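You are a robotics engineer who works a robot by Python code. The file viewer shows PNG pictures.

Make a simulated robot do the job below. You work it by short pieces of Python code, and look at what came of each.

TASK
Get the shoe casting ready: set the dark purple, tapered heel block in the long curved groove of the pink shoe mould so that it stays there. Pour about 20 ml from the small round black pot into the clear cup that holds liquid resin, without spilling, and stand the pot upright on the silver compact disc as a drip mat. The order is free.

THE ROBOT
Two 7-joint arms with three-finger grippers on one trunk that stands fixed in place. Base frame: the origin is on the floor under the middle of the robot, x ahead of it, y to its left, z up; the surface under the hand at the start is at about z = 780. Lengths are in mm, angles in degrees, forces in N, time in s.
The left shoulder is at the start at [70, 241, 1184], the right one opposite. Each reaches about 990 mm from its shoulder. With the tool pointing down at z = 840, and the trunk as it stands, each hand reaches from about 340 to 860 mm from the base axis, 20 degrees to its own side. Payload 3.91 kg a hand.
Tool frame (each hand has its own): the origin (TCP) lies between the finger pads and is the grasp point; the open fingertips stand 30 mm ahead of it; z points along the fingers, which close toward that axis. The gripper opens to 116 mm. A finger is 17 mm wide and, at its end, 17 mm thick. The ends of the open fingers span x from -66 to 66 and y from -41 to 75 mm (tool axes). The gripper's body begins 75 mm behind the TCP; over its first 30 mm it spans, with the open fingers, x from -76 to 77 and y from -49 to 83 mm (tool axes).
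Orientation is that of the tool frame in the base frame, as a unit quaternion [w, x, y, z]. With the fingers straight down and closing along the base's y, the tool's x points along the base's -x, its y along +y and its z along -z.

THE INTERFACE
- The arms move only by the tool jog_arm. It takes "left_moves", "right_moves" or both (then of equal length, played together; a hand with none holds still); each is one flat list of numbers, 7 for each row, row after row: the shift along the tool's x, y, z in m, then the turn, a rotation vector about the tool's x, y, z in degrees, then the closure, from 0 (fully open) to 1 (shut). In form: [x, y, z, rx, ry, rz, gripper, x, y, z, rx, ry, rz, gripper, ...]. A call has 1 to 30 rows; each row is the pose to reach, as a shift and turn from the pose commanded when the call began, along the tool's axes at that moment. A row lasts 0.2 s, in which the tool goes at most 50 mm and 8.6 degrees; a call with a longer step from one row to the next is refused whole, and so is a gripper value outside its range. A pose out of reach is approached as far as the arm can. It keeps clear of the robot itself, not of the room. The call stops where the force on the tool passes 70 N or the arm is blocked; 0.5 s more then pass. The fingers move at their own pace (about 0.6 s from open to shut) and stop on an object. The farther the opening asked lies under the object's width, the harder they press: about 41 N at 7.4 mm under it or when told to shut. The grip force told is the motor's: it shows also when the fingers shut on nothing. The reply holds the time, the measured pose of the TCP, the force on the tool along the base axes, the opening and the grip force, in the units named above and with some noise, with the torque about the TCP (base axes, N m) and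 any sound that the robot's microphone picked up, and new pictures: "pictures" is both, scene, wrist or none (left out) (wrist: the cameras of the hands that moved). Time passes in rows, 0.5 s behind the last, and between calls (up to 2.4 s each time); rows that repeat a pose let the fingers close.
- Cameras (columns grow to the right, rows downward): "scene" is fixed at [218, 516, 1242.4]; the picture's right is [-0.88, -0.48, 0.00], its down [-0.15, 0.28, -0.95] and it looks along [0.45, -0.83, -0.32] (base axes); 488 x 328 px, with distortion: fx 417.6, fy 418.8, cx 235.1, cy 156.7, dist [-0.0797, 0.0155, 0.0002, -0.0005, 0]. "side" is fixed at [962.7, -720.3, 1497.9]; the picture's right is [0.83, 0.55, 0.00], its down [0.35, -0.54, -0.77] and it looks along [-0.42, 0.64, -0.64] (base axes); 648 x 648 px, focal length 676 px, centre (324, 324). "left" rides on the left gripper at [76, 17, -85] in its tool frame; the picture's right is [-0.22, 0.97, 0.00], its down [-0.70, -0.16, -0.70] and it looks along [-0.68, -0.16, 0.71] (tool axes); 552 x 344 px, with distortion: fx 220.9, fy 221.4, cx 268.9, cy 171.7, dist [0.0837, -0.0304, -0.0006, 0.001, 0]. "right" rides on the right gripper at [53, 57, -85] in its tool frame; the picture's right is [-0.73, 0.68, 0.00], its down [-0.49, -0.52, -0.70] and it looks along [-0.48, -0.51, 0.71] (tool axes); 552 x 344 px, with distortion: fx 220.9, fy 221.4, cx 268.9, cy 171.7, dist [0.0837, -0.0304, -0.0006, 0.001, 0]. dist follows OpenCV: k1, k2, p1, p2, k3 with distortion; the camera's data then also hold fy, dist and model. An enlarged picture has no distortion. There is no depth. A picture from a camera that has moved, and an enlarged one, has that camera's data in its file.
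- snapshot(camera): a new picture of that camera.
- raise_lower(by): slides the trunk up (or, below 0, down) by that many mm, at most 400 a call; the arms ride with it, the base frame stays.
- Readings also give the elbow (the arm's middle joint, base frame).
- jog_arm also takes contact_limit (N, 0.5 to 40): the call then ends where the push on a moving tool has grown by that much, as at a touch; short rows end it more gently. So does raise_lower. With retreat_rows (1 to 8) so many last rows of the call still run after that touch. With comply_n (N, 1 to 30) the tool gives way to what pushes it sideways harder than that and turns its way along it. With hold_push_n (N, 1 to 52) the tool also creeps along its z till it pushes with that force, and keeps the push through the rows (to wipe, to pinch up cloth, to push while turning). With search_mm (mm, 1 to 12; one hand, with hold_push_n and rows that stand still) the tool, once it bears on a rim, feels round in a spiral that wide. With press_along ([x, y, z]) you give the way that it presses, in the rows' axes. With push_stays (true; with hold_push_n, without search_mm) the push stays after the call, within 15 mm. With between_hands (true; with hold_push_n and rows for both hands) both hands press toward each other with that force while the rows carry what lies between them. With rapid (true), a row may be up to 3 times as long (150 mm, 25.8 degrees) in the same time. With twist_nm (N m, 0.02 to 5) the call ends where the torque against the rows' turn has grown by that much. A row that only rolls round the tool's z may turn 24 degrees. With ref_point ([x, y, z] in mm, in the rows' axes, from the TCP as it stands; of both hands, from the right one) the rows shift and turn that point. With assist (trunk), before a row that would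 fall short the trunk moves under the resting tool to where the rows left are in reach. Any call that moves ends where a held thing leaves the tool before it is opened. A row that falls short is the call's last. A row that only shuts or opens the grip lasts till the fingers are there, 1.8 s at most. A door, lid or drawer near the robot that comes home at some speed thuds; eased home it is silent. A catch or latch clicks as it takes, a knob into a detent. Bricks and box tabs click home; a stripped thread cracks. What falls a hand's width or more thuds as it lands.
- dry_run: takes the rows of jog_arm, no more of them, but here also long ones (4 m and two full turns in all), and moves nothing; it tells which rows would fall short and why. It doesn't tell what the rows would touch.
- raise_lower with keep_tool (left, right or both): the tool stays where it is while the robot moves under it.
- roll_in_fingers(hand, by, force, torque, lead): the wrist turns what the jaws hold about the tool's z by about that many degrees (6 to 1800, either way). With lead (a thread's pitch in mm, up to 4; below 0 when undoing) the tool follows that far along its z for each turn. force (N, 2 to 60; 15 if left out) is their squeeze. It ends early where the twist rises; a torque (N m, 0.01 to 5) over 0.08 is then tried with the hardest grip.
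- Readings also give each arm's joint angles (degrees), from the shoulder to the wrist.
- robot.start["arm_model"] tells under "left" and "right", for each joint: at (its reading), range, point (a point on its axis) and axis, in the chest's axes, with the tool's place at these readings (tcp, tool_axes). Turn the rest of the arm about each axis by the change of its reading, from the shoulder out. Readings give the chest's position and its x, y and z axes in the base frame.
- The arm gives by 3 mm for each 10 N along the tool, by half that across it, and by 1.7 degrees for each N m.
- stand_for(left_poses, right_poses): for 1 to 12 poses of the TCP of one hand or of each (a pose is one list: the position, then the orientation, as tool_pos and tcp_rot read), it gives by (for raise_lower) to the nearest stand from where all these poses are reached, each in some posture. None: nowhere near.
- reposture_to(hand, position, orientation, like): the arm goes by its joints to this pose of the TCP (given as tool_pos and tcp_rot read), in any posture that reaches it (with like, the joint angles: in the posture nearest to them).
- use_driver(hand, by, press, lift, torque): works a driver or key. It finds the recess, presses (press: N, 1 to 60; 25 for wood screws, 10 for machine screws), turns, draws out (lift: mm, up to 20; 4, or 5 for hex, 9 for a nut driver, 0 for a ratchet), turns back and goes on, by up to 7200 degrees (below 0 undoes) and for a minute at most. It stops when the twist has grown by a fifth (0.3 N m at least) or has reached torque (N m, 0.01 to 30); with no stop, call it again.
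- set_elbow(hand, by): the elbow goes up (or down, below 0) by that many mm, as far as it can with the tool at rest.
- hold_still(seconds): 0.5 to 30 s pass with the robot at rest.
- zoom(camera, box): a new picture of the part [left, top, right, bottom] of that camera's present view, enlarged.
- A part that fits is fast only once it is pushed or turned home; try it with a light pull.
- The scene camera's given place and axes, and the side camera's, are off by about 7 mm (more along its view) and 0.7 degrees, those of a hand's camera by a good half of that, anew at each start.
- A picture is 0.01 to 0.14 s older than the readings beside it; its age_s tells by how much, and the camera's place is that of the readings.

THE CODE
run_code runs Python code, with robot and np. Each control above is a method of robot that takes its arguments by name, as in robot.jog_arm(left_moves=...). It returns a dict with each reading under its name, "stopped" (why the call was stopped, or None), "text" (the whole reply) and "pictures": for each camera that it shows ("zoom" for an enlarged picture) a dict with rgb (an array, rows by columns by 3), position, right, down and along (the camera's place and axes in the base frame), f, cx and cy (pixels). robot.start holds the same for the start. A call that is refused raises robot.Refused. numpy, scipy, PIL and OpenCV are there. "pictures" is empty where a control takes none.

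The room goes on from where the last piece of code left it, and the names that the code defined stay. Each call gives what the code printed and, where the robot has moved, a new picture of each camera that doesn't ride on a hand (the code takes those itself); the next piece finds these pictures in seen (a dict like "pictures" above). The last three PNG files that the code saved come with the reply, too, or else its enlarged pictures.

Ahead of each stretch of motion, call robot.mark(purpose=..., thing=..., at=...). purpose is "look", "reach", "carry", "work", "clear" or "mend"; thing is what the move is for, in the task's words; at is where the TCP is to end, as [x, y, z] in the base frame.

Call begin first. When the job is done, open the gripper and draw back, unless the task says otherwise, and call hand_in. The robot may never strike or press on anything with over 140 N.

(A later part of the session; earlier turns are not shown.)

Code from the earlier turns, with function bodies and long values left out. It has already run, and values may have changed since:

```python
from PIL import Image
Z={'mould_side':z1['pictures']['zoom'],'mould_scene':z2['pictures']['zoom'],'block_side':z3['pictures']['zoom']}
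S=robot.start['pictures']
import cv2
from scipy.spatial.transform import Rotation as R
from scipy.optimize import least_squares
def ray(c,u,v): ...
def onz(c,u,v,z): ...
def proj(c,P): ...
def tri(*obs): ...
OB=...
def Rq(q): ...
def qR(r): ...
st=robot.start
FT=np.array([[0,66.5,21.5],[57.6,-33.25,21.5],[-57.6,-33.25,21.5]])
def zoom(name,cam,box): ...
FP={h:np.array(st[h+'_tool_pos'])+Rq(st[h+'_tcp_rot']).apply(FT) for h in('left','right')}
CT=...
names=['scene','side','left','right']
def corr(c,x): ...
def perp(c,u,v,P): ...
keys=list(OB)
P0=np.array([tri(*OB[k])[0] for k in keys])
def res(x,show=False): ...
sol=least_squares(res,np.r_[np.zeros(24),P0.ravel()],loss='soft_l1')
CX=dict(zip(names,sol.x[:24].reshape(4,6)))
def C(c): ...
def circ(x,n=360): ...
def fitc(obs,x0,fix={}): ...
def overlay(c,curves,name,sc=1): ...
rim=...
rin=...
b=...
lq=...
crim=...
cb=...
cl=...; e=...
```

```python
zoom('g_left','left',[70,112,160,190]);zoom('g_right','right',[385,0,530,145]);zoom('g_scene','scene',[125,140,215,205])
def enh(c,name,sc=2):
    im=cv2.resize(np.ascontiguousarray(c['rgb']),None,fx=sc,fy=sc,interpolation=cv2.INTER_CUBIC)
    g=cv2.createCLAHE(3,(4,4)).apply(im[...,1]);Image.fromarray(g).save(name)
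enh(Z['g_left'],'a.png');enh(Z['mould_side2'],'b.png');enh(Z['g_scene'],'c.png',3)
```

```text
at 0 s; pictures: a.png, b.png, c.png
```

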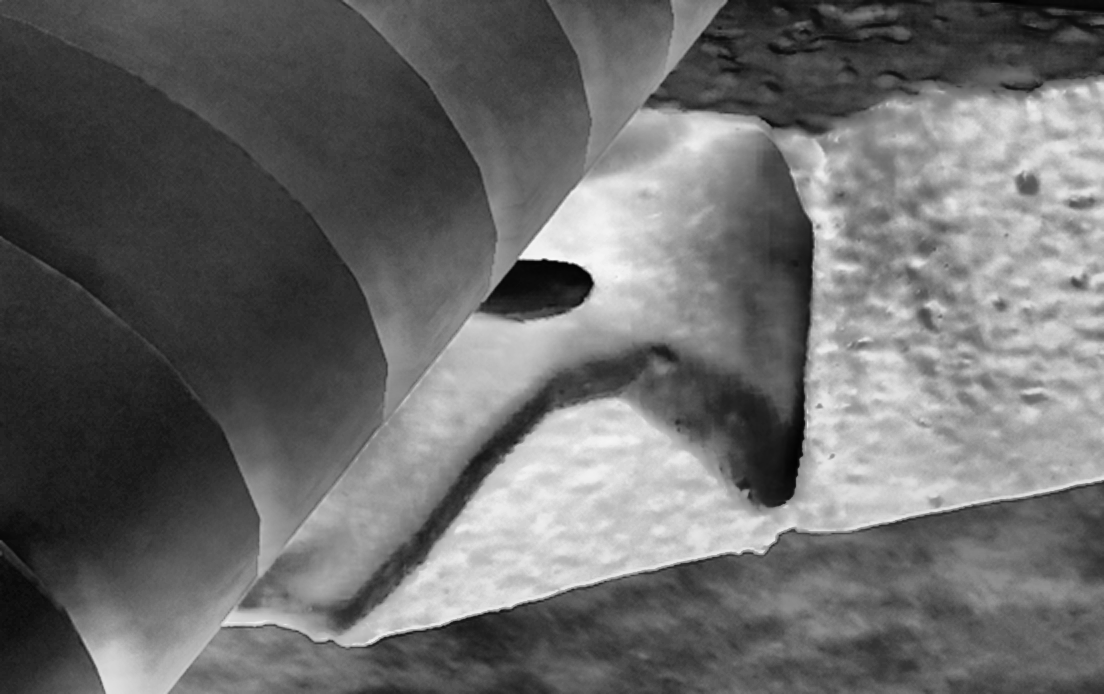

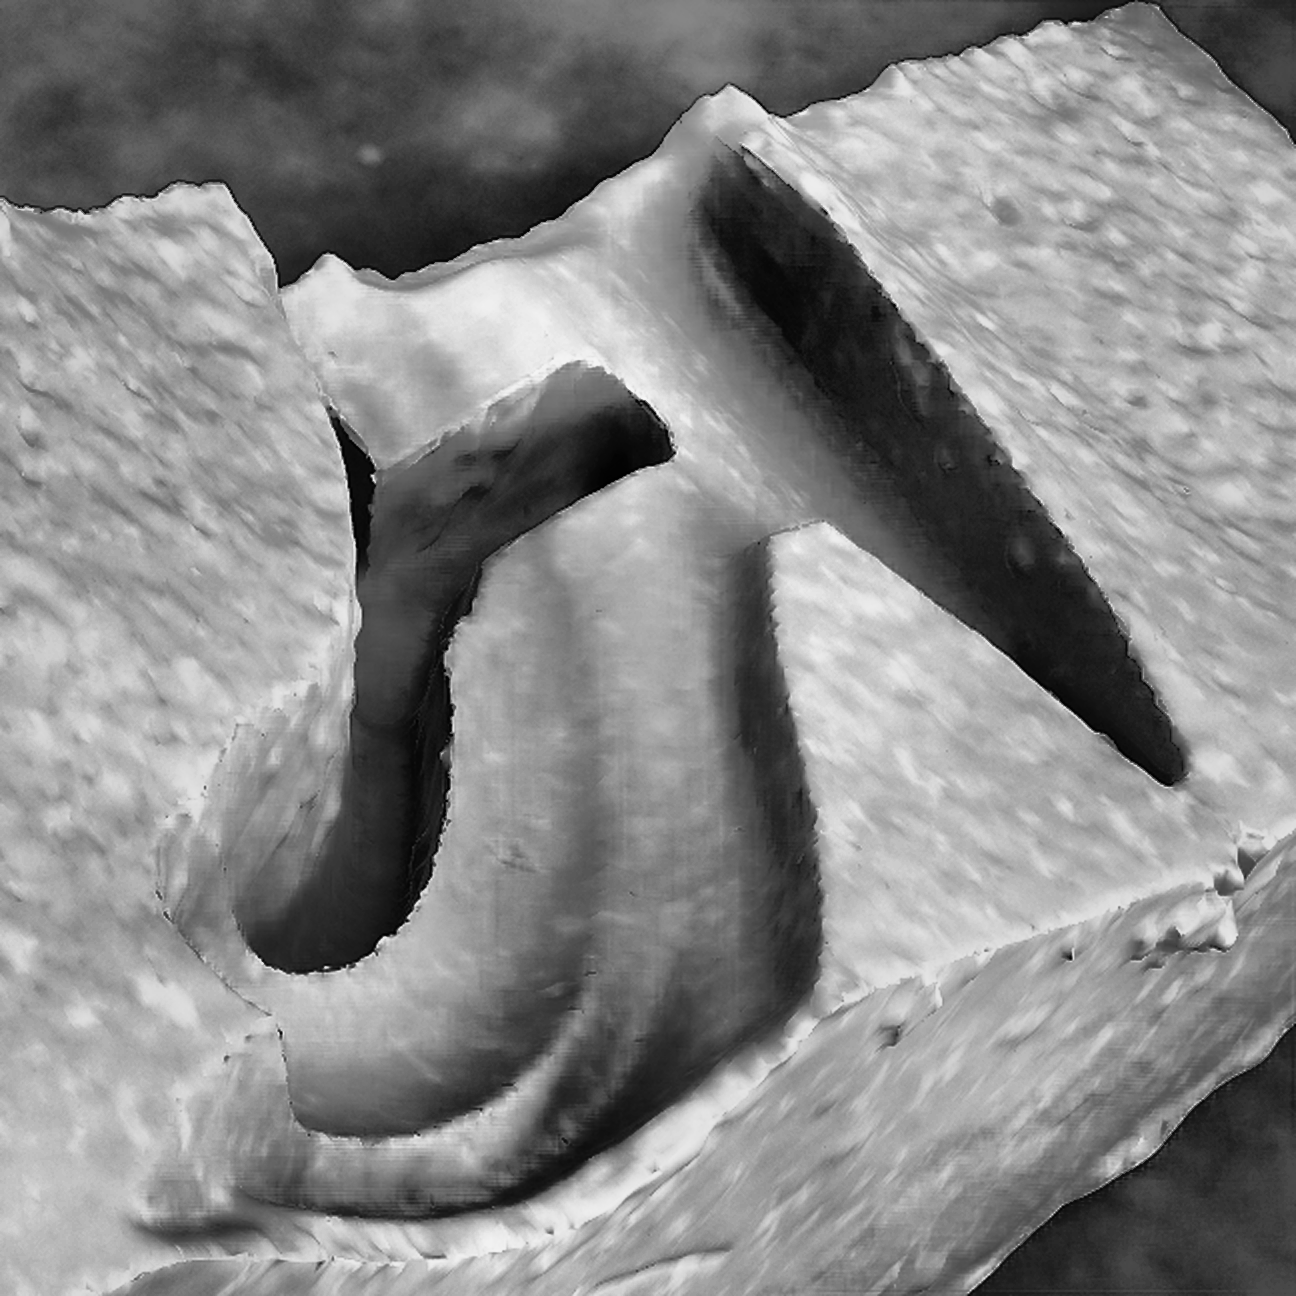

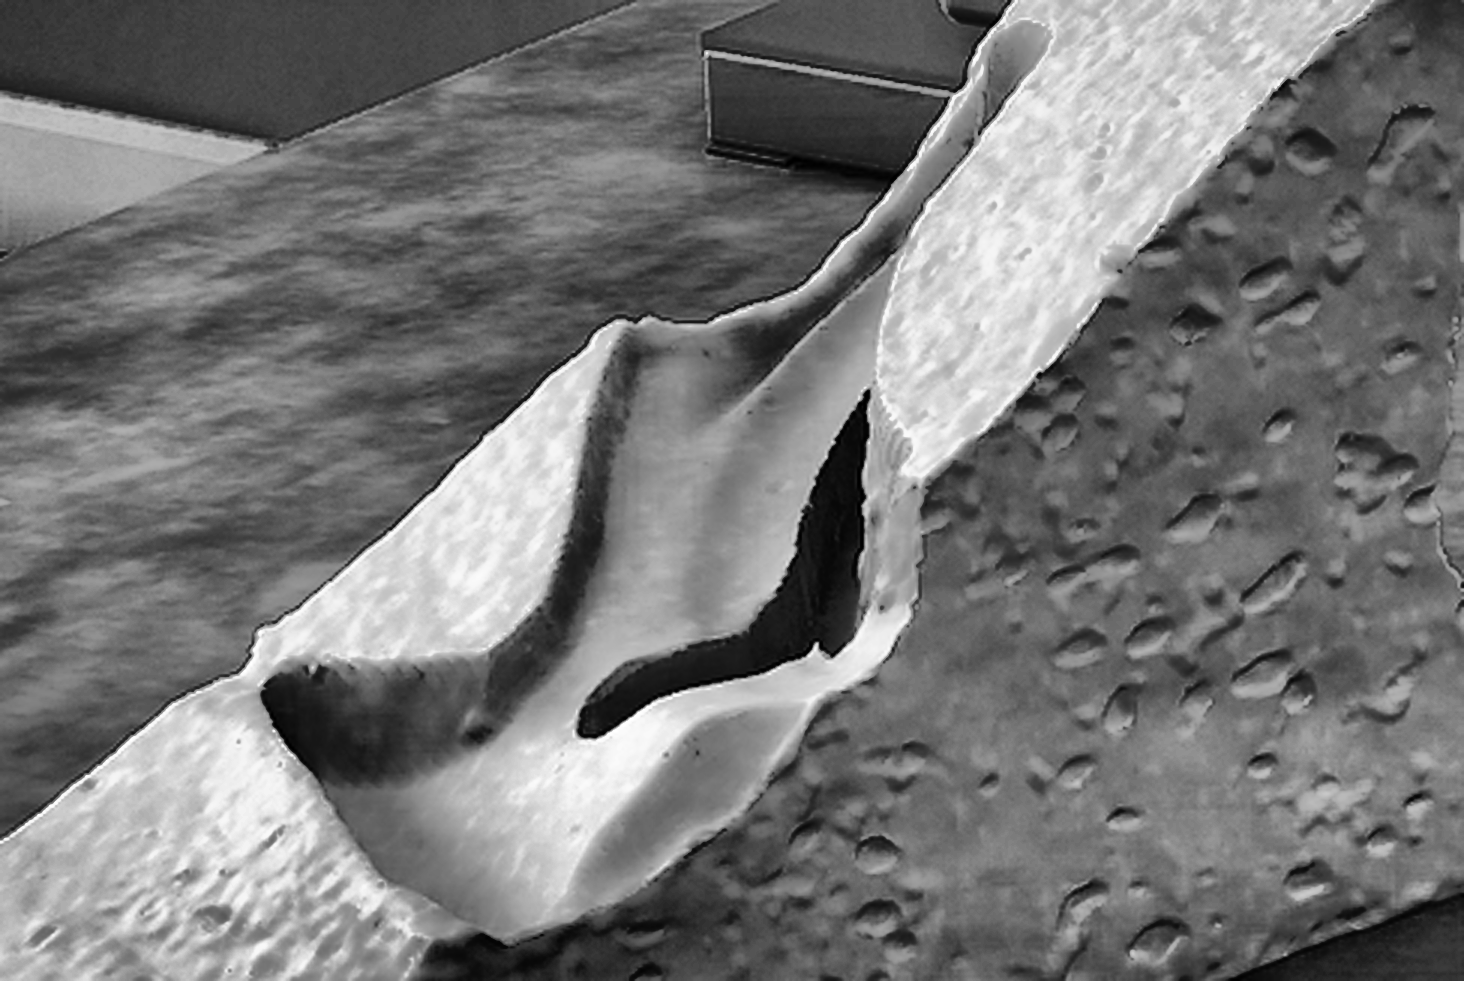

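```python
A_=np.array([-0.327,-0.945,0]);A_/=np.linalg.norm(A_);B_=np.array([-A_[1],A_[0],0]);O_=np.array([834.5,-80.2,780.5])
def toM(p): p=np.array(p)-O_;return np.array([p@A_,p@B_,p[...,2]]).T
def frM(m): m=np.array(m,float);return O_+m[...,:1]*A_+m[...,1:2]*B_+m[...,2:]*np.array([0,0,1.])
gs,gc,gl=C(Z['mould_side2']),C(Z['g_scene']),C(Z['g_left'])
def T(name,s=None,c=None,l=None):
    o=[]
    if s:o.append((gs,s[0]/2,s[1]/2))
    if c:o.append((gc,c[0]/3,c[1]/3))
    if l:o.append((gl,l[0]/2,l[1]/2))
    p,e=tri(*o);print(name,p,toM(p),e);return p
pp=[T('slit',(1180,783),(262,686),(785,503)),T('tri apex',(825,521),(487,652),(622,398)),T('tri2',(770,537),(545,603),(552,410)),T('tri3',(820,990),(612,325),(340,630)),T('pit',(1005,208),(212,916),(1028,183))]
T('wall near top',(728,86),(432,940),(822,135));T('hole end',(640,392),(585,735),(593,285));T('fork',(378,470),(818,648));T('near top',(220,184),(915,483));T('near bump',(330,254),(830,690));T('dimple',None,(478,737),(662,355));T('hole top',(250,950),(880,300))
T('near low',(655,150),(505,945),(760,118));T('far top',(140,1220),(1035,20))
for k in ['m_toe_near','m_toe_far','m_top_near','m_top_far']:
    p=tri(*[(C(c),u,v) for c,u,v in OB[k]])[0];print(k,toM(p))
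pp=np.array(pp);m=toM(pp);co=np.linalg.lstsq(np.c_[m[:,:2],np.ones(len(m))],m[:,2],rcond=None)[0];print(co)
def ortho(c,off=0,ar=(80,330),br=(-15,135),s=4):
    a,b=np.meshgrid(np.arange(*ar,1/s),np.arange(*br,1/s));P=frM(np.stack([a,b,co[0]*a+co[1]*b+co[2]+off],-1))
    q=proj(c,P.reshape(-1,3)).reshape(*a.shape,2).astype(np.float32)
    im=cv2.remap(np.ascontiguousarray(c['rgb']),q[...,0],q[...,1],cv2.INTER_CUBIC)
    for x in range(ar[0],ar[1],20):
        cv2.line(im,((x-ar[0])*s,0),((x-ar[0])*s,im.shape[0]),(255,255,255),1);cv2.putText(im,str(x),((x-ar[0])*s+2,12),0,.4,(255,255,0))
    for y in range(0,br[1],20):
        cv2.line(im,(0,(y-br[0])*s),(im.shape[1],(y-br[0])*s),(255,255,255),1);cv2.putText(im,str(y),(2,(y-br[0])*s-2),0,.4,(255,255,0))
    return im
Image.fromarray(np.vstack([ortho(gs),ortho(gl)])).save('a.png')
```

```text
slit [ 892.8 -238.6  836.7] [130.63 106.89  56.2 ] [0.4, 0.6, 0.3]
tri apex [ 845.3 -239.4  852.1] [146.92  62.27  71.6 ] [0.1, 0.2, 0.1]
tri2 [ 841.4 -249.9  858. ] [158.11  62.01  77.5 ] [0.5, 0.1, 0.4]
tri3 [ 874.6 -316.   879.8] [209.72 115.    99.3 ] [0.4, 1.9, 2.0]
pit [ 836.6 -156.2  826.6] [71.13 26.84 46.1 ] [5.3, 12.4, 12.3]
wall near top [ 803.5 -171.4  836.4] [96.32  0.53 55.9 ] [0.3, 0.8, 0.8]
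hole end [ 818.6 -230.1  846.8] [146.86  33.99  66.3 ] [1.3, 0.5, 1.4]
fork [ 797.3 -263.9  853.5] [185.77  24.92  73.  ] [0.5, 0.5]
near top [ 772.8 -261.1  887.6] [191.13   0.85 107.1 ] [0.9, 0.9]
near bump [ 778.8 -241.6  857.9] [170.74   0.14  77.4 ] [0.5, 0.5]
dimple [ 845.3 -236.   838.4] [143.7   61.15  57.9 ] [0.3, 0.3]
hole top [ 829.  -343.4  883.6] [250.53  80.87 103.1 ] [8.0, 8.0]
near low [ 799.  -183.5  832.3] [109.23   0.23  51.8 ] [0.1, 0.1, 0.1]
far top [ 838.8 -400.4  919.2] [301.19 108.77 138.7 ] [3.4, 3.4]
m_toe_near [ 0.03 -0.09  2.6 ]
m_toe_far [ 25.29 117.74   3.1 ]
m_top_near [329.73  -0.61 190.5 ]
m_top_far [340.3  118.07 164.4 ]
[ 0.49 -0.18 12.71]
at 0 s; pictures: a.png
```

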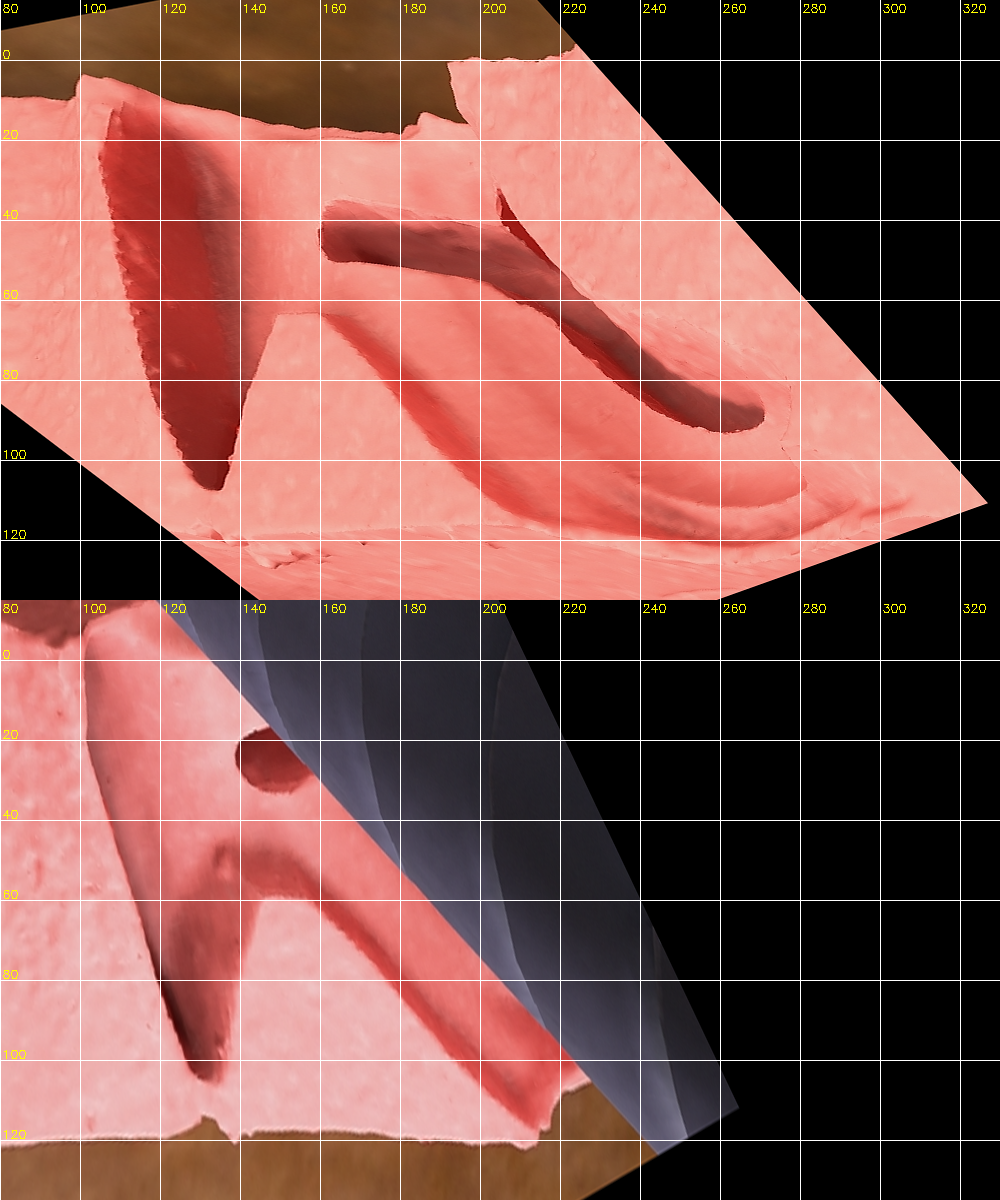

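```python
POT=np.array([829.1,-29.9,826.2]);CUP=np.array([579.5,-9.3,860.8]);CD=np.array([603.8,-171.3,782.0]);TZ=780.5
RD=R.from_matrix(np.diag([-1.,1,-1]))
def rz(a): return R.from_euler('z',a,degrees=True)
def lean(az,a):
    # rotation that leans the up direction by a toward azimuth az
    return R.from_rotvec(np.radians(a)*np.array([-np.sin(np.radians(az)),np.cos(np.radians(az)),0]))
last=dict(robot.start)
def pose(h,r=None):
    r=r or last;return np.array(r[h+'_tool_pos'],float),Rq(r[h+'_tcp_rot'])
CMD={h:pose(h) for h in('left','right')}
def rows(h,ps,base=None):
    p0,r0=base or CMD[h];o=[]
    for p,r,g in ps: o+=list(r0.inv().apply(np.array(p)-p0)/1000)+list(np.degrees((r0.inv()*r).as_rotvec()))+[g]
    return [float(x) for x in o]
for al in (0,6,10,12,14,16,18,22):
    r=lean(160,al)*rz(10)*RD;p=np.array([829,-30,822.])
    s=robot.stand_for(left_poses=[list(map(float,p))+qR(r)])
    print(al,s['text'])
    print('   ',robot.dry_run(left_moves=rows('left',[(p,r,0.3)]))['text'])
```

```text
0 by: None
    left hand would fall short: row 1 (row 1: the arm is stretched; short by 94.0 mm and 3.0 degrees; no clear posture reaches the last pose from here; with assist the robot looks for a place from which the rows are in reach)
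6 by: None
    left hand would fall short: row 1 (row 1: the arm is stretched; short by 60.0 mm and 2.0 degrees; no clear posture reaches the last pose from here; it does with the tool turned by [-17.0, -25.0, -1.0] degrees about the base axes; with assist the robot looks for a place from which the rows are in reach)
10 by: None
    left hand would fall short: row 1 (row 1: the arm is stretched; short by 32.0 mm and 1.0 degrees; no clear posture reaches the last pose from here; it does with the tool turned by [5.0, -29.0, 3.0] degrees about the base axes; with assist the robot looks for a place from which the rows are in reach)
12 by: None
    left hand would fall short: row 1 (row 1: the arm is stretched; short by 17.0 mm and 1.0 degrees; the last pose is in reach with the trunk moved by -50.0 mm; with assist the robot looks for a place from which the rows are in reach)
14 by: None
    every row is in reach
16 by: None
    every row is in reach
18 by: None
    every row is in reach
22 by: -100.0
    every row is in reach
at 0 s; pictures: scene, side
```

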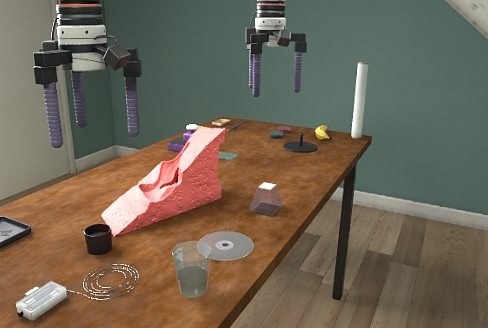

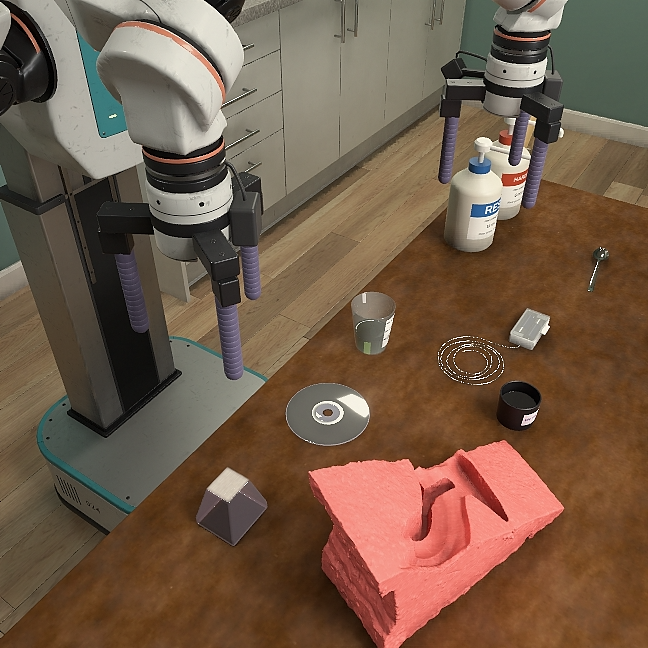

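```python
AM=robot.start['arm_model']
def fk(h,q,chest=None,pts=False):
    m=AM[h];Rm=np.eye(3);t=np.zeros(3);P=[]
    for i in range(7):
        p=np.array(m['point'][i]);a=np.array(m['axis'][i]);a/=np.linalg.norm(a)
        P.append(Rm@p+t)
        Ri=R.from_rotvec(a*np.radians(q[i]-m['at'][i])).as_matrix();t=t+Rm@(p-Ri@p);Rm=Rm@Ri
    c=np.array(last['chest position'] if chest is None else chest);Cx=np.array(last['chest axes']).T
    p=c+Cx@(Rm@np.array(m['tcp'])+t);r=R.from_matrix(Cx@Rm@np.array(m['tool_axes']).T)
    return (p,r,[c+Cx@x for x in P]) if pts else (p,r)
for e in (2,10,20,30,40):
    q=list(AM['left']['at']);q[3]=e;P=fk('left',q,pts=True)[2];print(e,np.linalg.norm(P[5]-P[1]))
print(fk('left',AM['left']['at'])[0])
# distance from a finger capsule to the pot
def dpot(P):
    rho=np.linalg.norm(P[:,:2]-POT[:2],axis=1);z=P[:,2]
    dr=rho-(28-(POT[2]-np.minimum(z,POT[2]))*0.02);dz=z-POT[2]
    return np.where((dr>0)&(dz>0),np.hypot(dr,dz),np.maximum(dr,dz))
FD=np.array([[0,1,0],[.866,-.5,0],[-.866,-.5,0]])
def fing(p,r,rad):
    s=np.linspace(-75,21.5,400)[:,None];return [p+r.apply(d*rad+s*np.array([0,0,1])) for d in FD]
for al in (12,14,15):
  for z in (826,822,820):
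    r=lean(160,al)*rz(10)*RD
    s=least_squares(lambda x:[dpot(f).min()-8.5 for f in fing(np.array([x[0],x[1],z]),r,x[2])],[829,-30,38]).x
    F=fing(np.array([s[0],s[1],z]),r,s[2])
    print(al,z,s,'width',2*(s[2]-8.5),'contact z',[round(f[dpot(f).argmin()][2],1) for f in F],'tip z',[round(f[-1][2]-8.5,1) for f in F])
```

```text
2 761.0863695560956
10 762.8442265452504
20 759.8194101611823
30 751.0158116066607
40 736.5005702416277
[ 704.22   69.96 1100.3 ]
12 826 [827.58 -29.35  37.52] width 58.032612677126295 contact z [np.float64(801.1), np.float64(801.1), np.float64(827.9)] tip z [np.float64(792.6), np.float64(792.6), np.float64(804.3)]
12 822 [828.19 -29.57  37.71] width 58.425224024399384 contact z [np.float64(797.0), np.float64(797.0), np.float64(828.0)] tip z [np.float64(788.5), np.float64(788.5), np.float64(800.3)]
12 820 [828.49 -29.68  37.81] width 58.616349168276244 contact z [np.float64(795.0), np.float64(795.0), np.float64(827.9)] tip z [np.float64(786.5), np.float64(786.5), np.float64(798.3)]
14 826 [827.18 -29.2   37.7 ] width 58.403431786959985 contact z [np.float64(800.6), np.float64(800.6), np.float64(828.3)] tip z [np.float64(792.1), np.float64(792.1), np.float64(805.8)]
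14 822 [827.89 -29.46  37.94] width 58.8707339753892 contact z [np.float64(796.5), np.float64(796.6), np.float64(828.2)] tip z [np.float64(788.0), np.float64(788.1), np.float64(801.8)]
14 820 [828.25 -29.59  38.05] width 59.09811986872404 contact z [np.float64(794.5), np.float64(794.5), np.float64(828.3)] tip z [np.float64(786.0), np.float64(786.0), np.float64(799.8)]
15 826 [826.97 -29.12  37.79] width 58.58112851287402 contact z [np.float64(800.3), np.float64(800.3), np.float64(828.3)] tip z [np.float64(791.8), np.float64(791.8), np.float64(806.5)]
15 822 [827.73 -29.4   38.04] width 59.08548613782814 contact z [np.float64(796.3), np.float64(796.3), np.float64(828.4)] tip z [np.float64(787.8), np.float64(787.8), np.float64(802.6)]
15 820 [828.11 -29.54  38.16] width 59.32950484945415 contact z [np.float64(794.3), np.float64(794.3), np.float64(828.5)] tip z [np.float64(785.8), np.float64(785.8), np.float64(800.6)]
at 0 s; pictures: none, as the robot has not moved
```

```python
def upd(r,show=True):
    global last
    last={**last,**{k:v for k,v in r.items() if k not in('pictures',)}}
    for n,c in r['pictures'].items(): c['cam']=n
    if show: print(r['text'])
    return r
robot.mark(purpose='reach',thing='small round black pot',at=[827.5,-29.3,825])
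r=upd(robot.raise_lower(by=-110))
CMD={h:pose(h) for h in('left','right')}
def snap(name,cam):
    Z[name]=robot.snapshot(camera=cam)['pictures'][cam];Z[name]['cam']=cam;return Z[name]
def save(c,n,sc=2): Image.fromarray(cv2.resize(np.ascontiguousarray(c['rgb']),None,fx=sc,fy=sc,interpolation=cv2.INTER_CUBIC)).save(n)
save(snap('l1','left'),'a.png');save(snap('r1','right'),'b.png')
```

```text
t: 1.9
left_tool_pos: [707.7, 68.7, 988.7]
left_tcp_rot: [0.0, 0.0, 1.0, 0.001]
left_contact_force: [-0.7, 1.3, 0.5]
left_ft_torque: [-0.01, 0.01, -0.02]
left_width: 116.1
left_grasp_force: 0.1
left_joint angles: [135.8, -4.4, 20.0, 66.7, 12.4, -83.3, 45.5]
left_elbow: [348.8, 202.2, 1317.4]
right_tool_pos: [603.0, -377.1, 999.2]
right_tcp_rot: [-0.001, 0.001, 1.0, 0.001]
right_contact_force: [-0.6, -0.9, 0.0]
right_ft_torque: [0.0, -0.04, -0.03]
right_width: 115.8
right_grasp_force: 0.1
right_joint angles: [155.2, 8.5, -11.0, 94.1, 16.1, -70.4, 7.5]
right_elbow: [251.6, -300.0, 1392.9]
trunk travel left (down, up): [-611.0, 229.0]
chest position: [4.3, -1.4, 1074.1]
chest axes: [[1.0, 0.0, -0.004], [0.0, 1.0, 0.0009], [0.004, -0.0009, 1.0]]
at 2 s; pictures: scene, side, a.png, b.png
```

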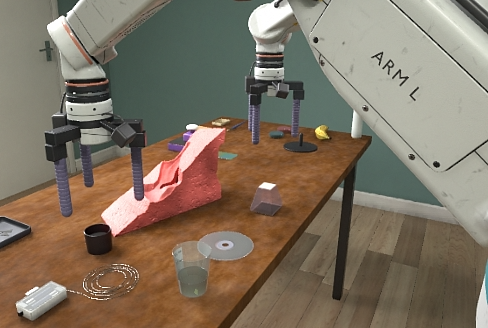

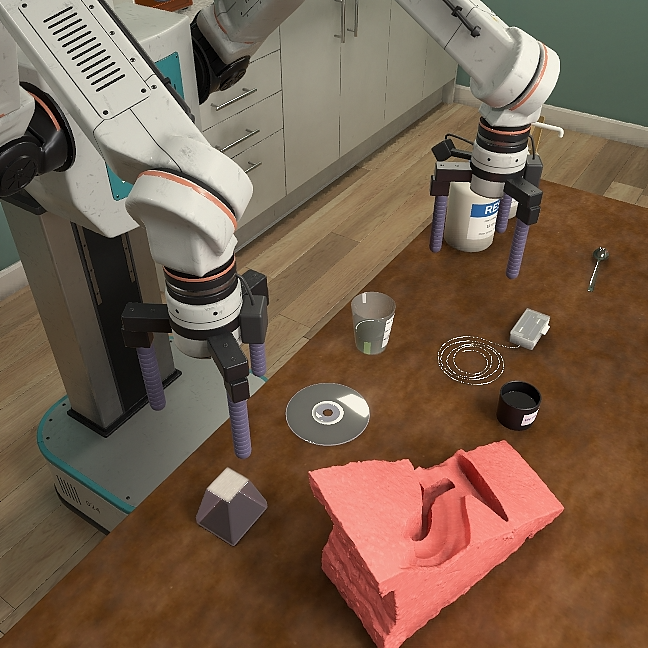

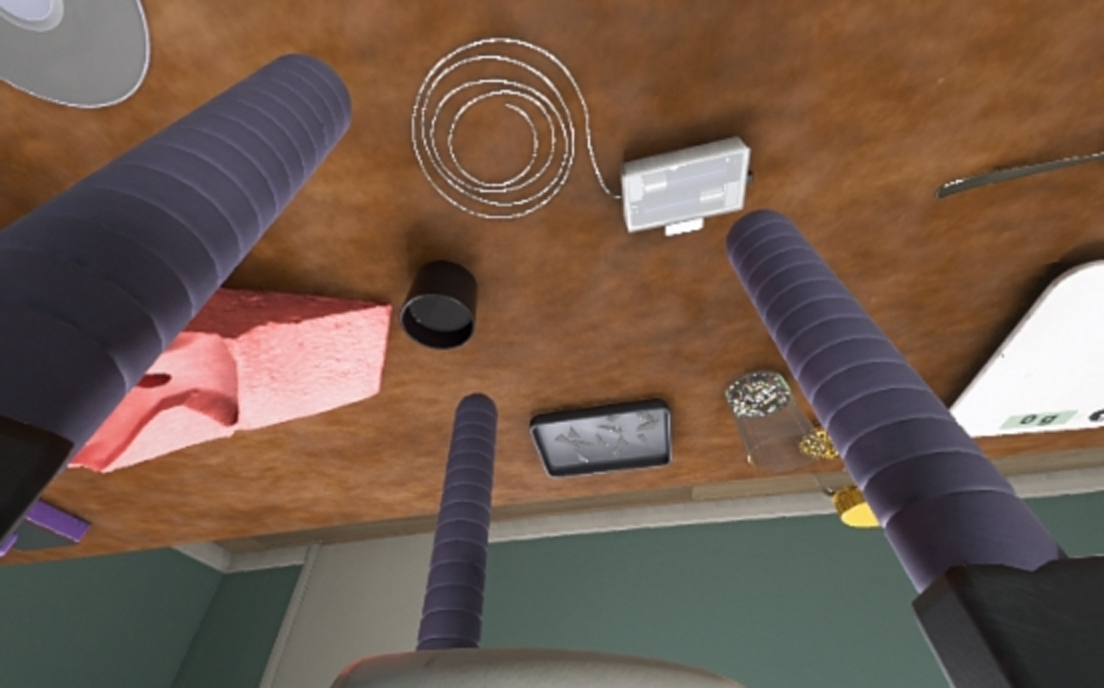

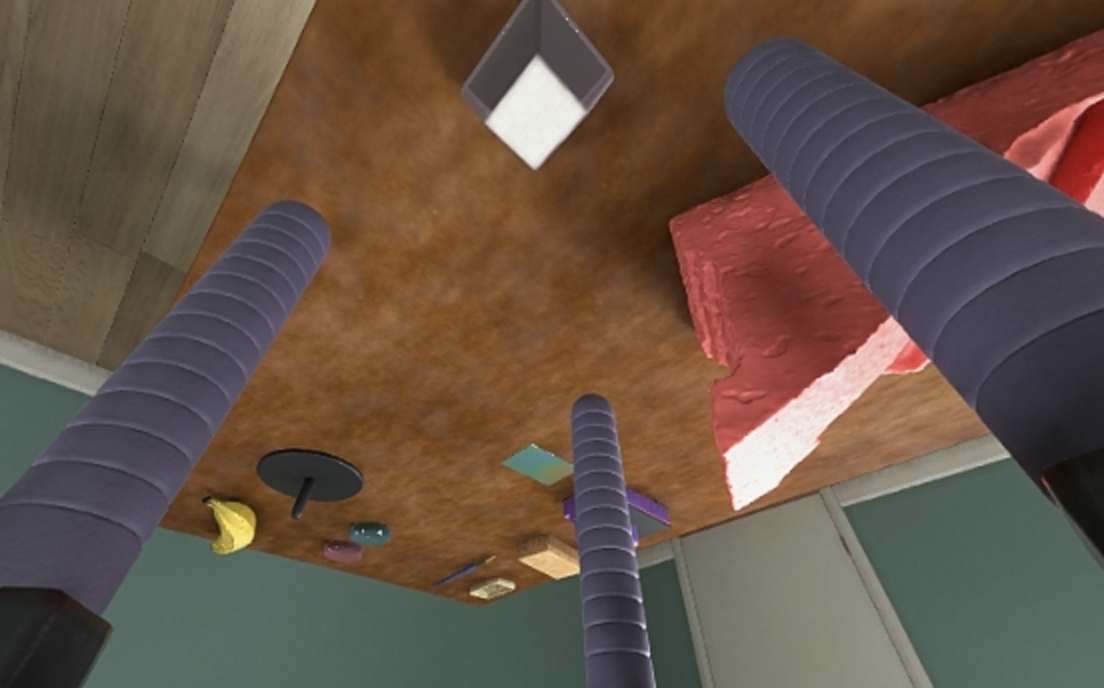

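```python
def zavg(name,cam,box,n=3):
    a=[]
    for i in range(n): c=zoom(name,cam,box);a.append(c['rgb'].astype(float))
    c['rgb']=np.mean(a,0).round().astype(np.uint8);return c
zavg('g_left1','left',[35,150,135,240]);zavg('g_right1','right',[472,30,552,115],2)
from scipy.spatial.transform import Slerp
from scipy.interpolate import PchipInterpolator
G={'left':0.,'right':0.}
def path(h,way,n,ease=True):
    # way: list of (pos, rot, grip); smooth path through them from the commanded pose
    P=[CMD[h][0]]+[np.array(w[0],float) for w in way];Rs=R.concatenate([CMD[h][1]]+[w[1] for w in way]);g=[G[h]]+[w[2] for w in way]
    d=[0]
    for i in range(1,len(P)): d.append(d[-1]+max(np.linalg.norm(P[i]-P[i-1]),3*np.degrees((Rs[i-1].inv()*Rs[i]).magnitude()),1e-3))
    d=np.array(d)/d[-1];t=np.arange(1,n+1)/n
    s=np.clip(0.25*t+0.75*(3*t*t-2*t**3) if ease else t,0,1)
    pi=PchipInterpolator(d,np.array(P));sl=Slerp(d,Rs)
    return [(pi(x),sl(x),float(np.interp(x,d,g))) for x in s]
def go(h,ps,show=False,**kw):
    r=robot.jog_arm(**{h+'_moves':rows(h,ps)},**kw);upd(r,show)
    if r['stopped']: print('STOPPED',r['stopped']);CMD[h]=pose(h)
    else: CMD[h]=(np.array(ps[-1][0]),ps[-1][1])
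    G[h]=ps[-1][2];p,q=pose(h)
    print('t',r['t'],'pos',p,'err',p-ps[-1][0],'rot err',np.degrees((q*ps[-1][1].inv()).as_rotvec()),'F',r[h+'_contact_force'],'w',r[h+'_width'],'gf',r[h+'_grasp_force'],'q',r[h+'_joint angles'],'chest',r.get('chest position'))
    for l in r['text'].split('\n'):
        if 'sound' in l or 'mean' in l: print(l)
    return r
RG=lean(160,13)*rz(10)*RD;PG=np.array([827.6,-29.3,825.])
pre=PG-RG.apply([0,0,65])
ps=path('left',[(pre,RG,.26)],8)
print(robot.dry_run(left_moves=rows('left',ps+[(PG,RG,.26)]))['text'])
go('left',ps)
c=snap('l2','left');overlay(c,[circ(rim),circ(lq)],'a.png',2)
```

```text
every row is in reach
t 4.9 pos [812.8 -22.7 887.7] err [-1.06  1.6  -0.63] rot err [ 0.11 -0.04 -0.06] F [-0.2, -0.1, -0.5] w 84.7 gf 0.1 q [115.0, -15.0, 15.5, 41.8, 10.2, -70.0, 52.1] chest [5.7, -0.5, 1073.6]
at 5 s; pictures: scene, side, a.png
```

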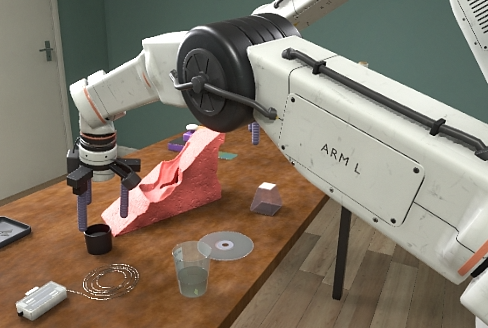

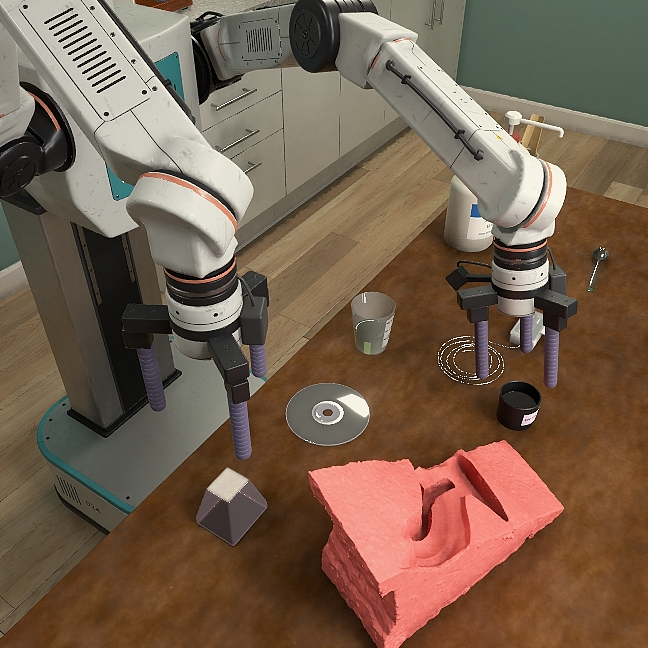

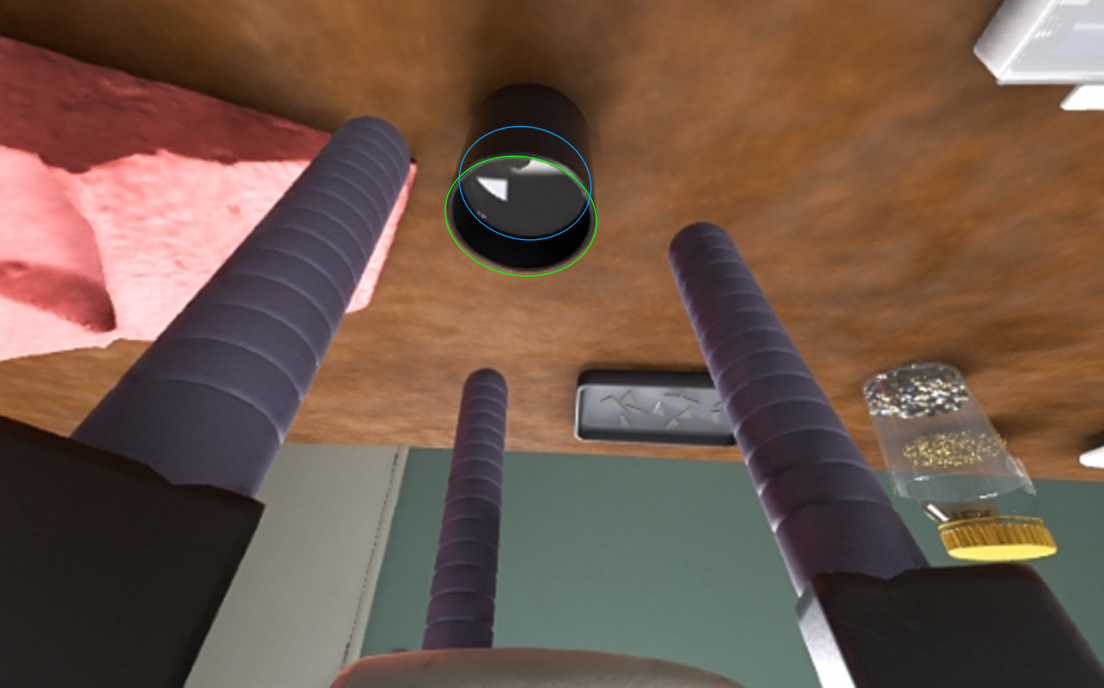

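```python
zavg('pot_left2','left',[180,35,345,145],2);zavg('g_left2','left',[0,60,120,185],2)
ps=path('left',[(PG+[0.3,-1,0.3],RG,.30)],5)
ps+=[(ps[-1][0],RG,g) for g in(.44,.49,.54,.54)]
go('left',ps)
c=snap('l3','left');overlay(c,[circ(rim),circ(lq)],'a.png',2)
c=zoom('pot_side3','side',[455,335,585,465]);overlay(c,[circ(rim)],'b.png')
```

```text
t 8.5 pos [826.9 -29.6 826.8] err [-1.   0.7  1.5] rot err [ 0.21  0.09 -0.05] F [0.8, -0.6, 3.0] w 55.6 gf 11.0 q [104.7, -16.5, 13.6, 31.6, 9.3, -70.3, 51.8] chest [5.7, -0.6, 1073.6]
left_mean force: [0.13, -0.1, 0.54]
right_mean force: [-0.02, -0.06, 0.14]
at 9 s; pictures: scene, side, a.png, b.png
```

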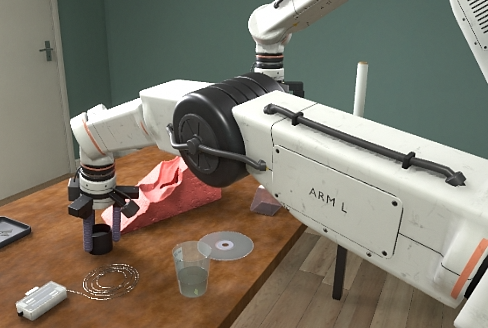

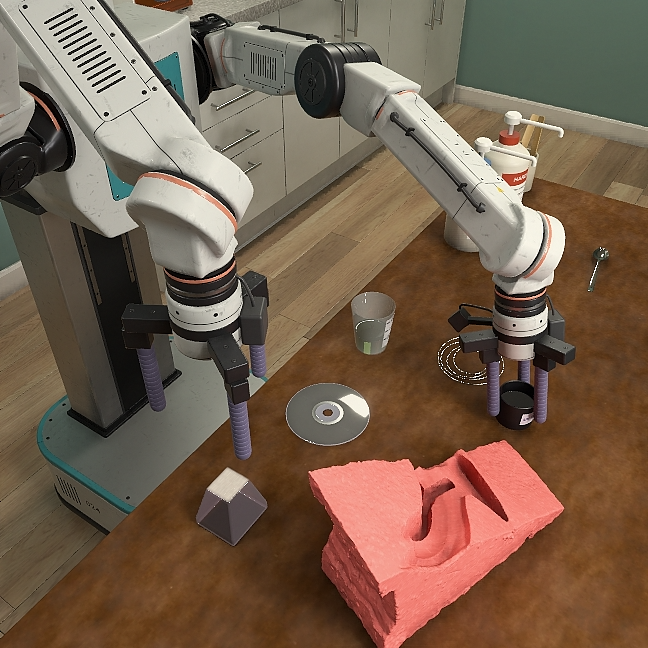

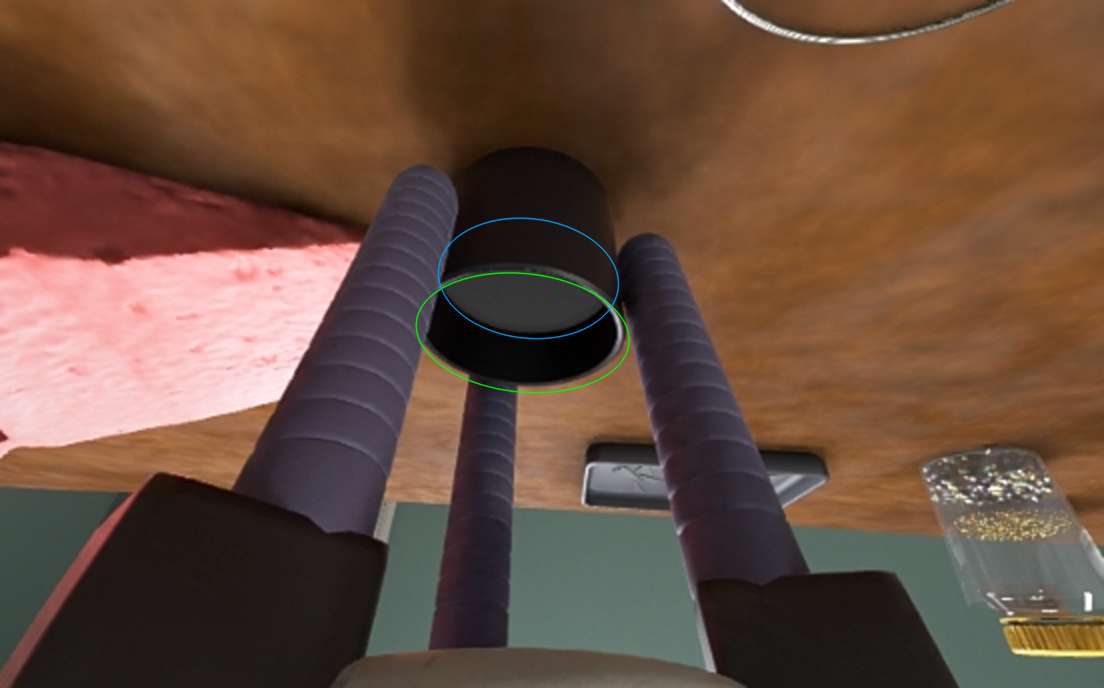

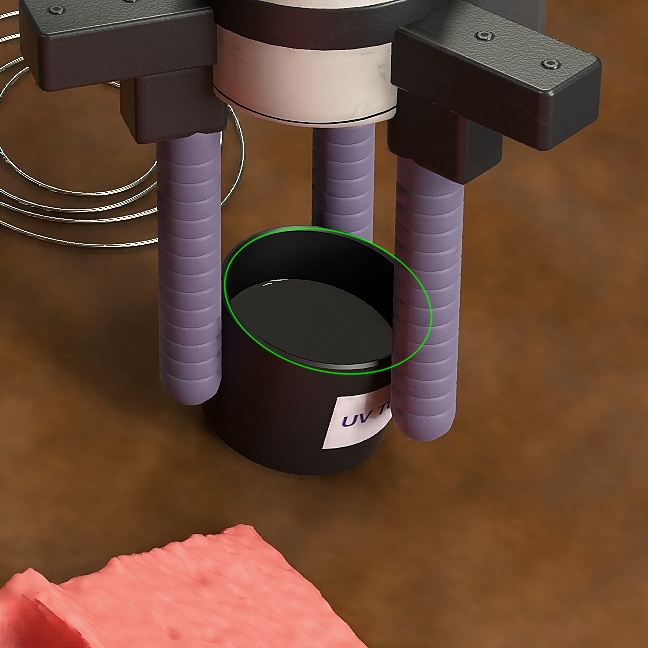

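```python
pg,rg=pose('left')
# pot frame (origin at rim centre, z up its axis) in the tool frame
PT=(rg.inv().apply(np.array([827.3,-29.3,826.5])-pg),rg.inv())
def tool_from_pot(pc,rp):
    rt=rp*PT[1].inv();return pc-rt.apply(PT[0]),rt
AZ=40;DV=np.array([np.cos(np.radians(AZ)),np.sin(np.radians(AZ)),0])
def pour_pose(th,off=-5,cl=10):
    rp=lean(AZ,th);lip=CUP+DV*off+[0,0,45.7*np.cos(np.radians(th))+cl]
    return tool_from_pot(lip-rp.apply(DV*28),rp)
g=.575
way=[(CMD['left'][0]+[-8,2,45],RG,g),(np.array([750,-28,925.]),RG,g),(np.array([630,-28,932.]),lean(AZ,3)*RG,g),(*pour_pose(18,cl=14),g)]
ps=path('left',way,18)
tail=[(*pour_pose(t),g) for t in(25,32,39,46,53,58,30,10)]+[(*tool_from_pot(CD+[0,0,130],rz(0)),g),(*tool_from_pot(CD+[0,0,46],rz(0)),g)]
print(robot.dry_run(left_moves=rows('left',ps+tail))['text'])
for p in ps: print(p[0])
print(onz(C(S['side']),470,235,TZ),onz(C(S['side']),500,205,TZ))
```

```text
every row is in reach
[827.65 -29.9  832.77]
[826.37 -29.28 844.36]
[823.42 -28.61 858.6 ]
[818.73 -28.27 873.28]
[808.17 -28.16 889.4 ]
[790.32 -28.07 906.09]
[767.92 -28.01 919.62]
[745.27 -28.   925.58]
[721.69 -28.   928.  ]
[696.5  -28.   929.89]
[671.05 -28.   931.18]
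[646.65 -28.   931.86]
[624.39 -28.02 931.97]
[604.4  -28.3  931.37]
[586.96 -28.77 930.31]
[572.57 -29.24 929.12]
[561.73 -29.62 928.07]
[554.96 -29.86 927.36]
[575.89 378.96 780.5 ] [579.61 522.04 780.5 ]
at 9 s; pictures: scene, side
```

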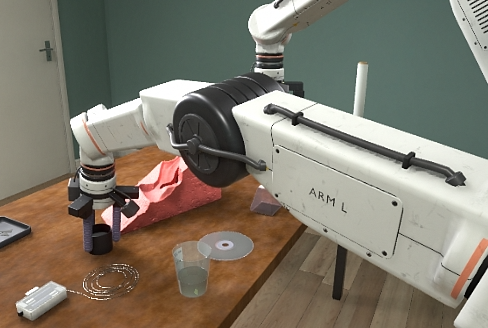

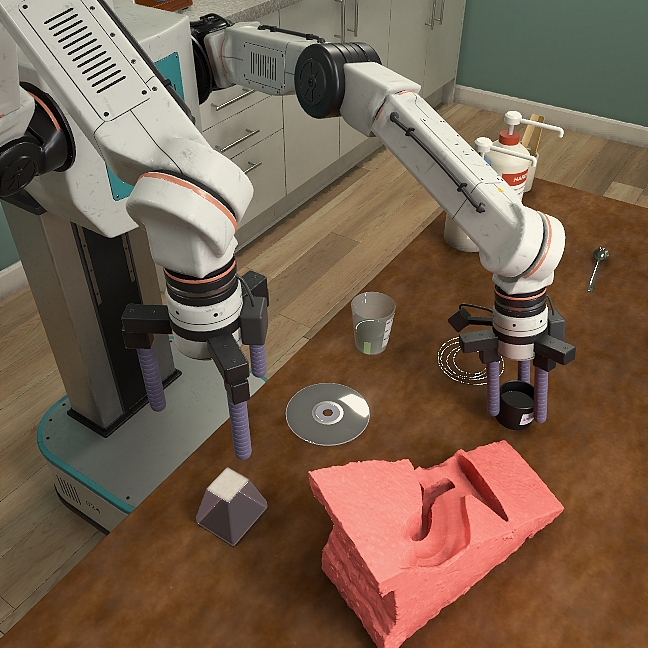

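```python
def cam_at(c0,p0,r0,p,r):
    d=dict(c0);dr=r*r0.inv();d['position']=p+dr.apply(np.array(c0['position'])-p0)
    for k in('right','down','along'): d[k]=dr.apply(c0[k])
    return d
GV=frM([[105,0,52],[130,107,56],[210,115,99],[300,110,138],[191,0,107],[190,60,80]])
for i in (5,7,9,11,13,15,17):
    c=cam_at(C(Z['l3']),pg,rg,ps[i][0],ps[i][1]);print(i,c['position'],(2*proj(c,GV)).round().tolist())
for t in tail:
    c=cam_at(C(Z['l3']),pg,rg,t[0],t[1]);print(c['position'],(2*proj(c,GV)).round().tolist())
```

```text
5 [693.87 -14.58 969.78] [[147.0, 184.0], [174.0, 329.0], [-54.0, 375.0], [-188.0, 395.0], [-211.0, 239.0], [-61.0, 285.0]]
7 [648.93 -14.42 989.42] [[243.0, 237.0], [240.0, 344.0], [58.0, 384.0], [-177.0, 411.0], [-66.0, 280.0], [66.0, 313.0]]
9 [601.24 -13.51 995.14] [[301.0, 296.0], [285.0, 376.0], [133.0, 412.0], [-80.0, 438.0], [62.0, 338.0], [149.0, 354.0]]
11 [552.44 -12.62 998.43] [[341.0, 342.0], [318.0, 405.0], [188.0, 437.0], [6.0, 463.0], [149.0, 385.0], [208.0, 390.0]]
13 [ 515.38   -8.65 1003.69] [[372.0, 386.0], [344.0, 438.0], [227.0, 463.0], [69.0, 478.0], [207.0, 418.0], [251.0, 422.0]]
15 [ 490.01   -4.27 1007.23] [[391.0, 426.0], [358.0, 472.0], [248.0, 489.0], [105.0, 494.0], [240.0, 448.0], [276.0, 452.0]]
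17 [ 476.18   -1.78 1008.27] [[398.0, 449.0], [363.0, 493.0], [257.0, 505.0], [120.0, 506.0], [253.0, 466.0], [286.0, 470.0]]
[ 484.98    5.61 1010.  ] [[397.0, 470.0], [359.0, 515.0], [252.0, 518.0], [120.0, 506.0], [251.0, 474.0], [285.0, 483.0]]
[ 494.44   13.54 1013.66] [[397.0, 488.0], [355.0, 534.0], [248.0, 527.0], [123.0, 502.0], [252.0, 479.0], [285.0, 493.0]]
[ 504.41   21.92 1015.18] [[393.0, 507.0], [347.0, 554.0], [243.0, 537.0], [125.0, 499.0], [251.0, 483.0], [282.0, 503.0]]
[ 514.76   30.6  1014.56] [[387.0, 526.0], [337.0, 575.0], [235.0, 546.0], [127.0, 496.0], [249.0, 488.0], [278.0, 514.0]]
[ 525.33   39.47 1011.79] [[377.0, 546.0], [322.0, 596.0], [225.0, 554.0], [128.0, 493.0], [245.0, 492.0], [271.0, 524.0]]
[ 532.92   45.84 1008.52] [[369.0, 559.0], [310.0, 610.0], [217.0, 560.0], [129.0, 490.0], [241.0, 495.0], [265.0, 530.0]]
[ 491.67   11.23 1012.83] [[397.0, 483.0], [357.0, 529.0], [250.0, 525.0], [122.0, 503.0], [252.0, 477.0], [285.0, 490.0]]
[467.1   -9.39 995.29] [[390.0, 435.0], [360.0, 477.0], [253.0, 501.0], [111.0, 516.0], [244.0, 468.0], [278.0, 465.0]]
[ 507.05 -158.26  976.18] [[542.0, 399.0], [483.0, 447.0], [378.0, 486.0], [232.0, 525.0], [405.0, 455.0], [412.0, 445.0]]
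[ 507.05 -158.26  892.18] [[535.0, 522.0], [468.0, 550.0], [346.0, 607.0], [168.0, 673.0], [365.0, 619.0], [382.0, 571.0]]
at 9 s; pictures: none, as the robot has not moved
```

```python
robot.mark(purpose='carry',thing='small round black pot',at=[555,-30,927])
ps=[(CMD['left'][0],RG,g)]
G['left']=g
ps+=path('left',[(CMD['left'][0]+[-8,2,45],RG,g),(np.array([770,-28,922.]),RG,g),(np.array([700,-28,940.]),RG,g)],12)
go('left',ps)
c=snap('l4','left');save(c,'a.png')
p,r=pose('left');u=proj(C(S['side']),p)[0]
c=zoom('pot_side4','side',[u[0]-54,u[1]-44,u[0]+54,u[1]+64]);save(c,'b.png',1)
c=zavg('pot_left4','left',[180,65,345,205],2);save(c,'c.png')
```

```text
t 12.8 pos [698.9 -27.6 939.7] err [-1.1  0.4 -0.3] rot err [ 0.21  0.09 -0.05] F [0.2, -0.3, -0.5] w 55.2 gf 31.3 q [139.5, -13.3, 20.3, 77.6, 8.8, -55.2, 51.6] chest [5.5, -0.5, 1074.0]
at 13 s; pictures: scene, side, a.png, b.png, c.png
```

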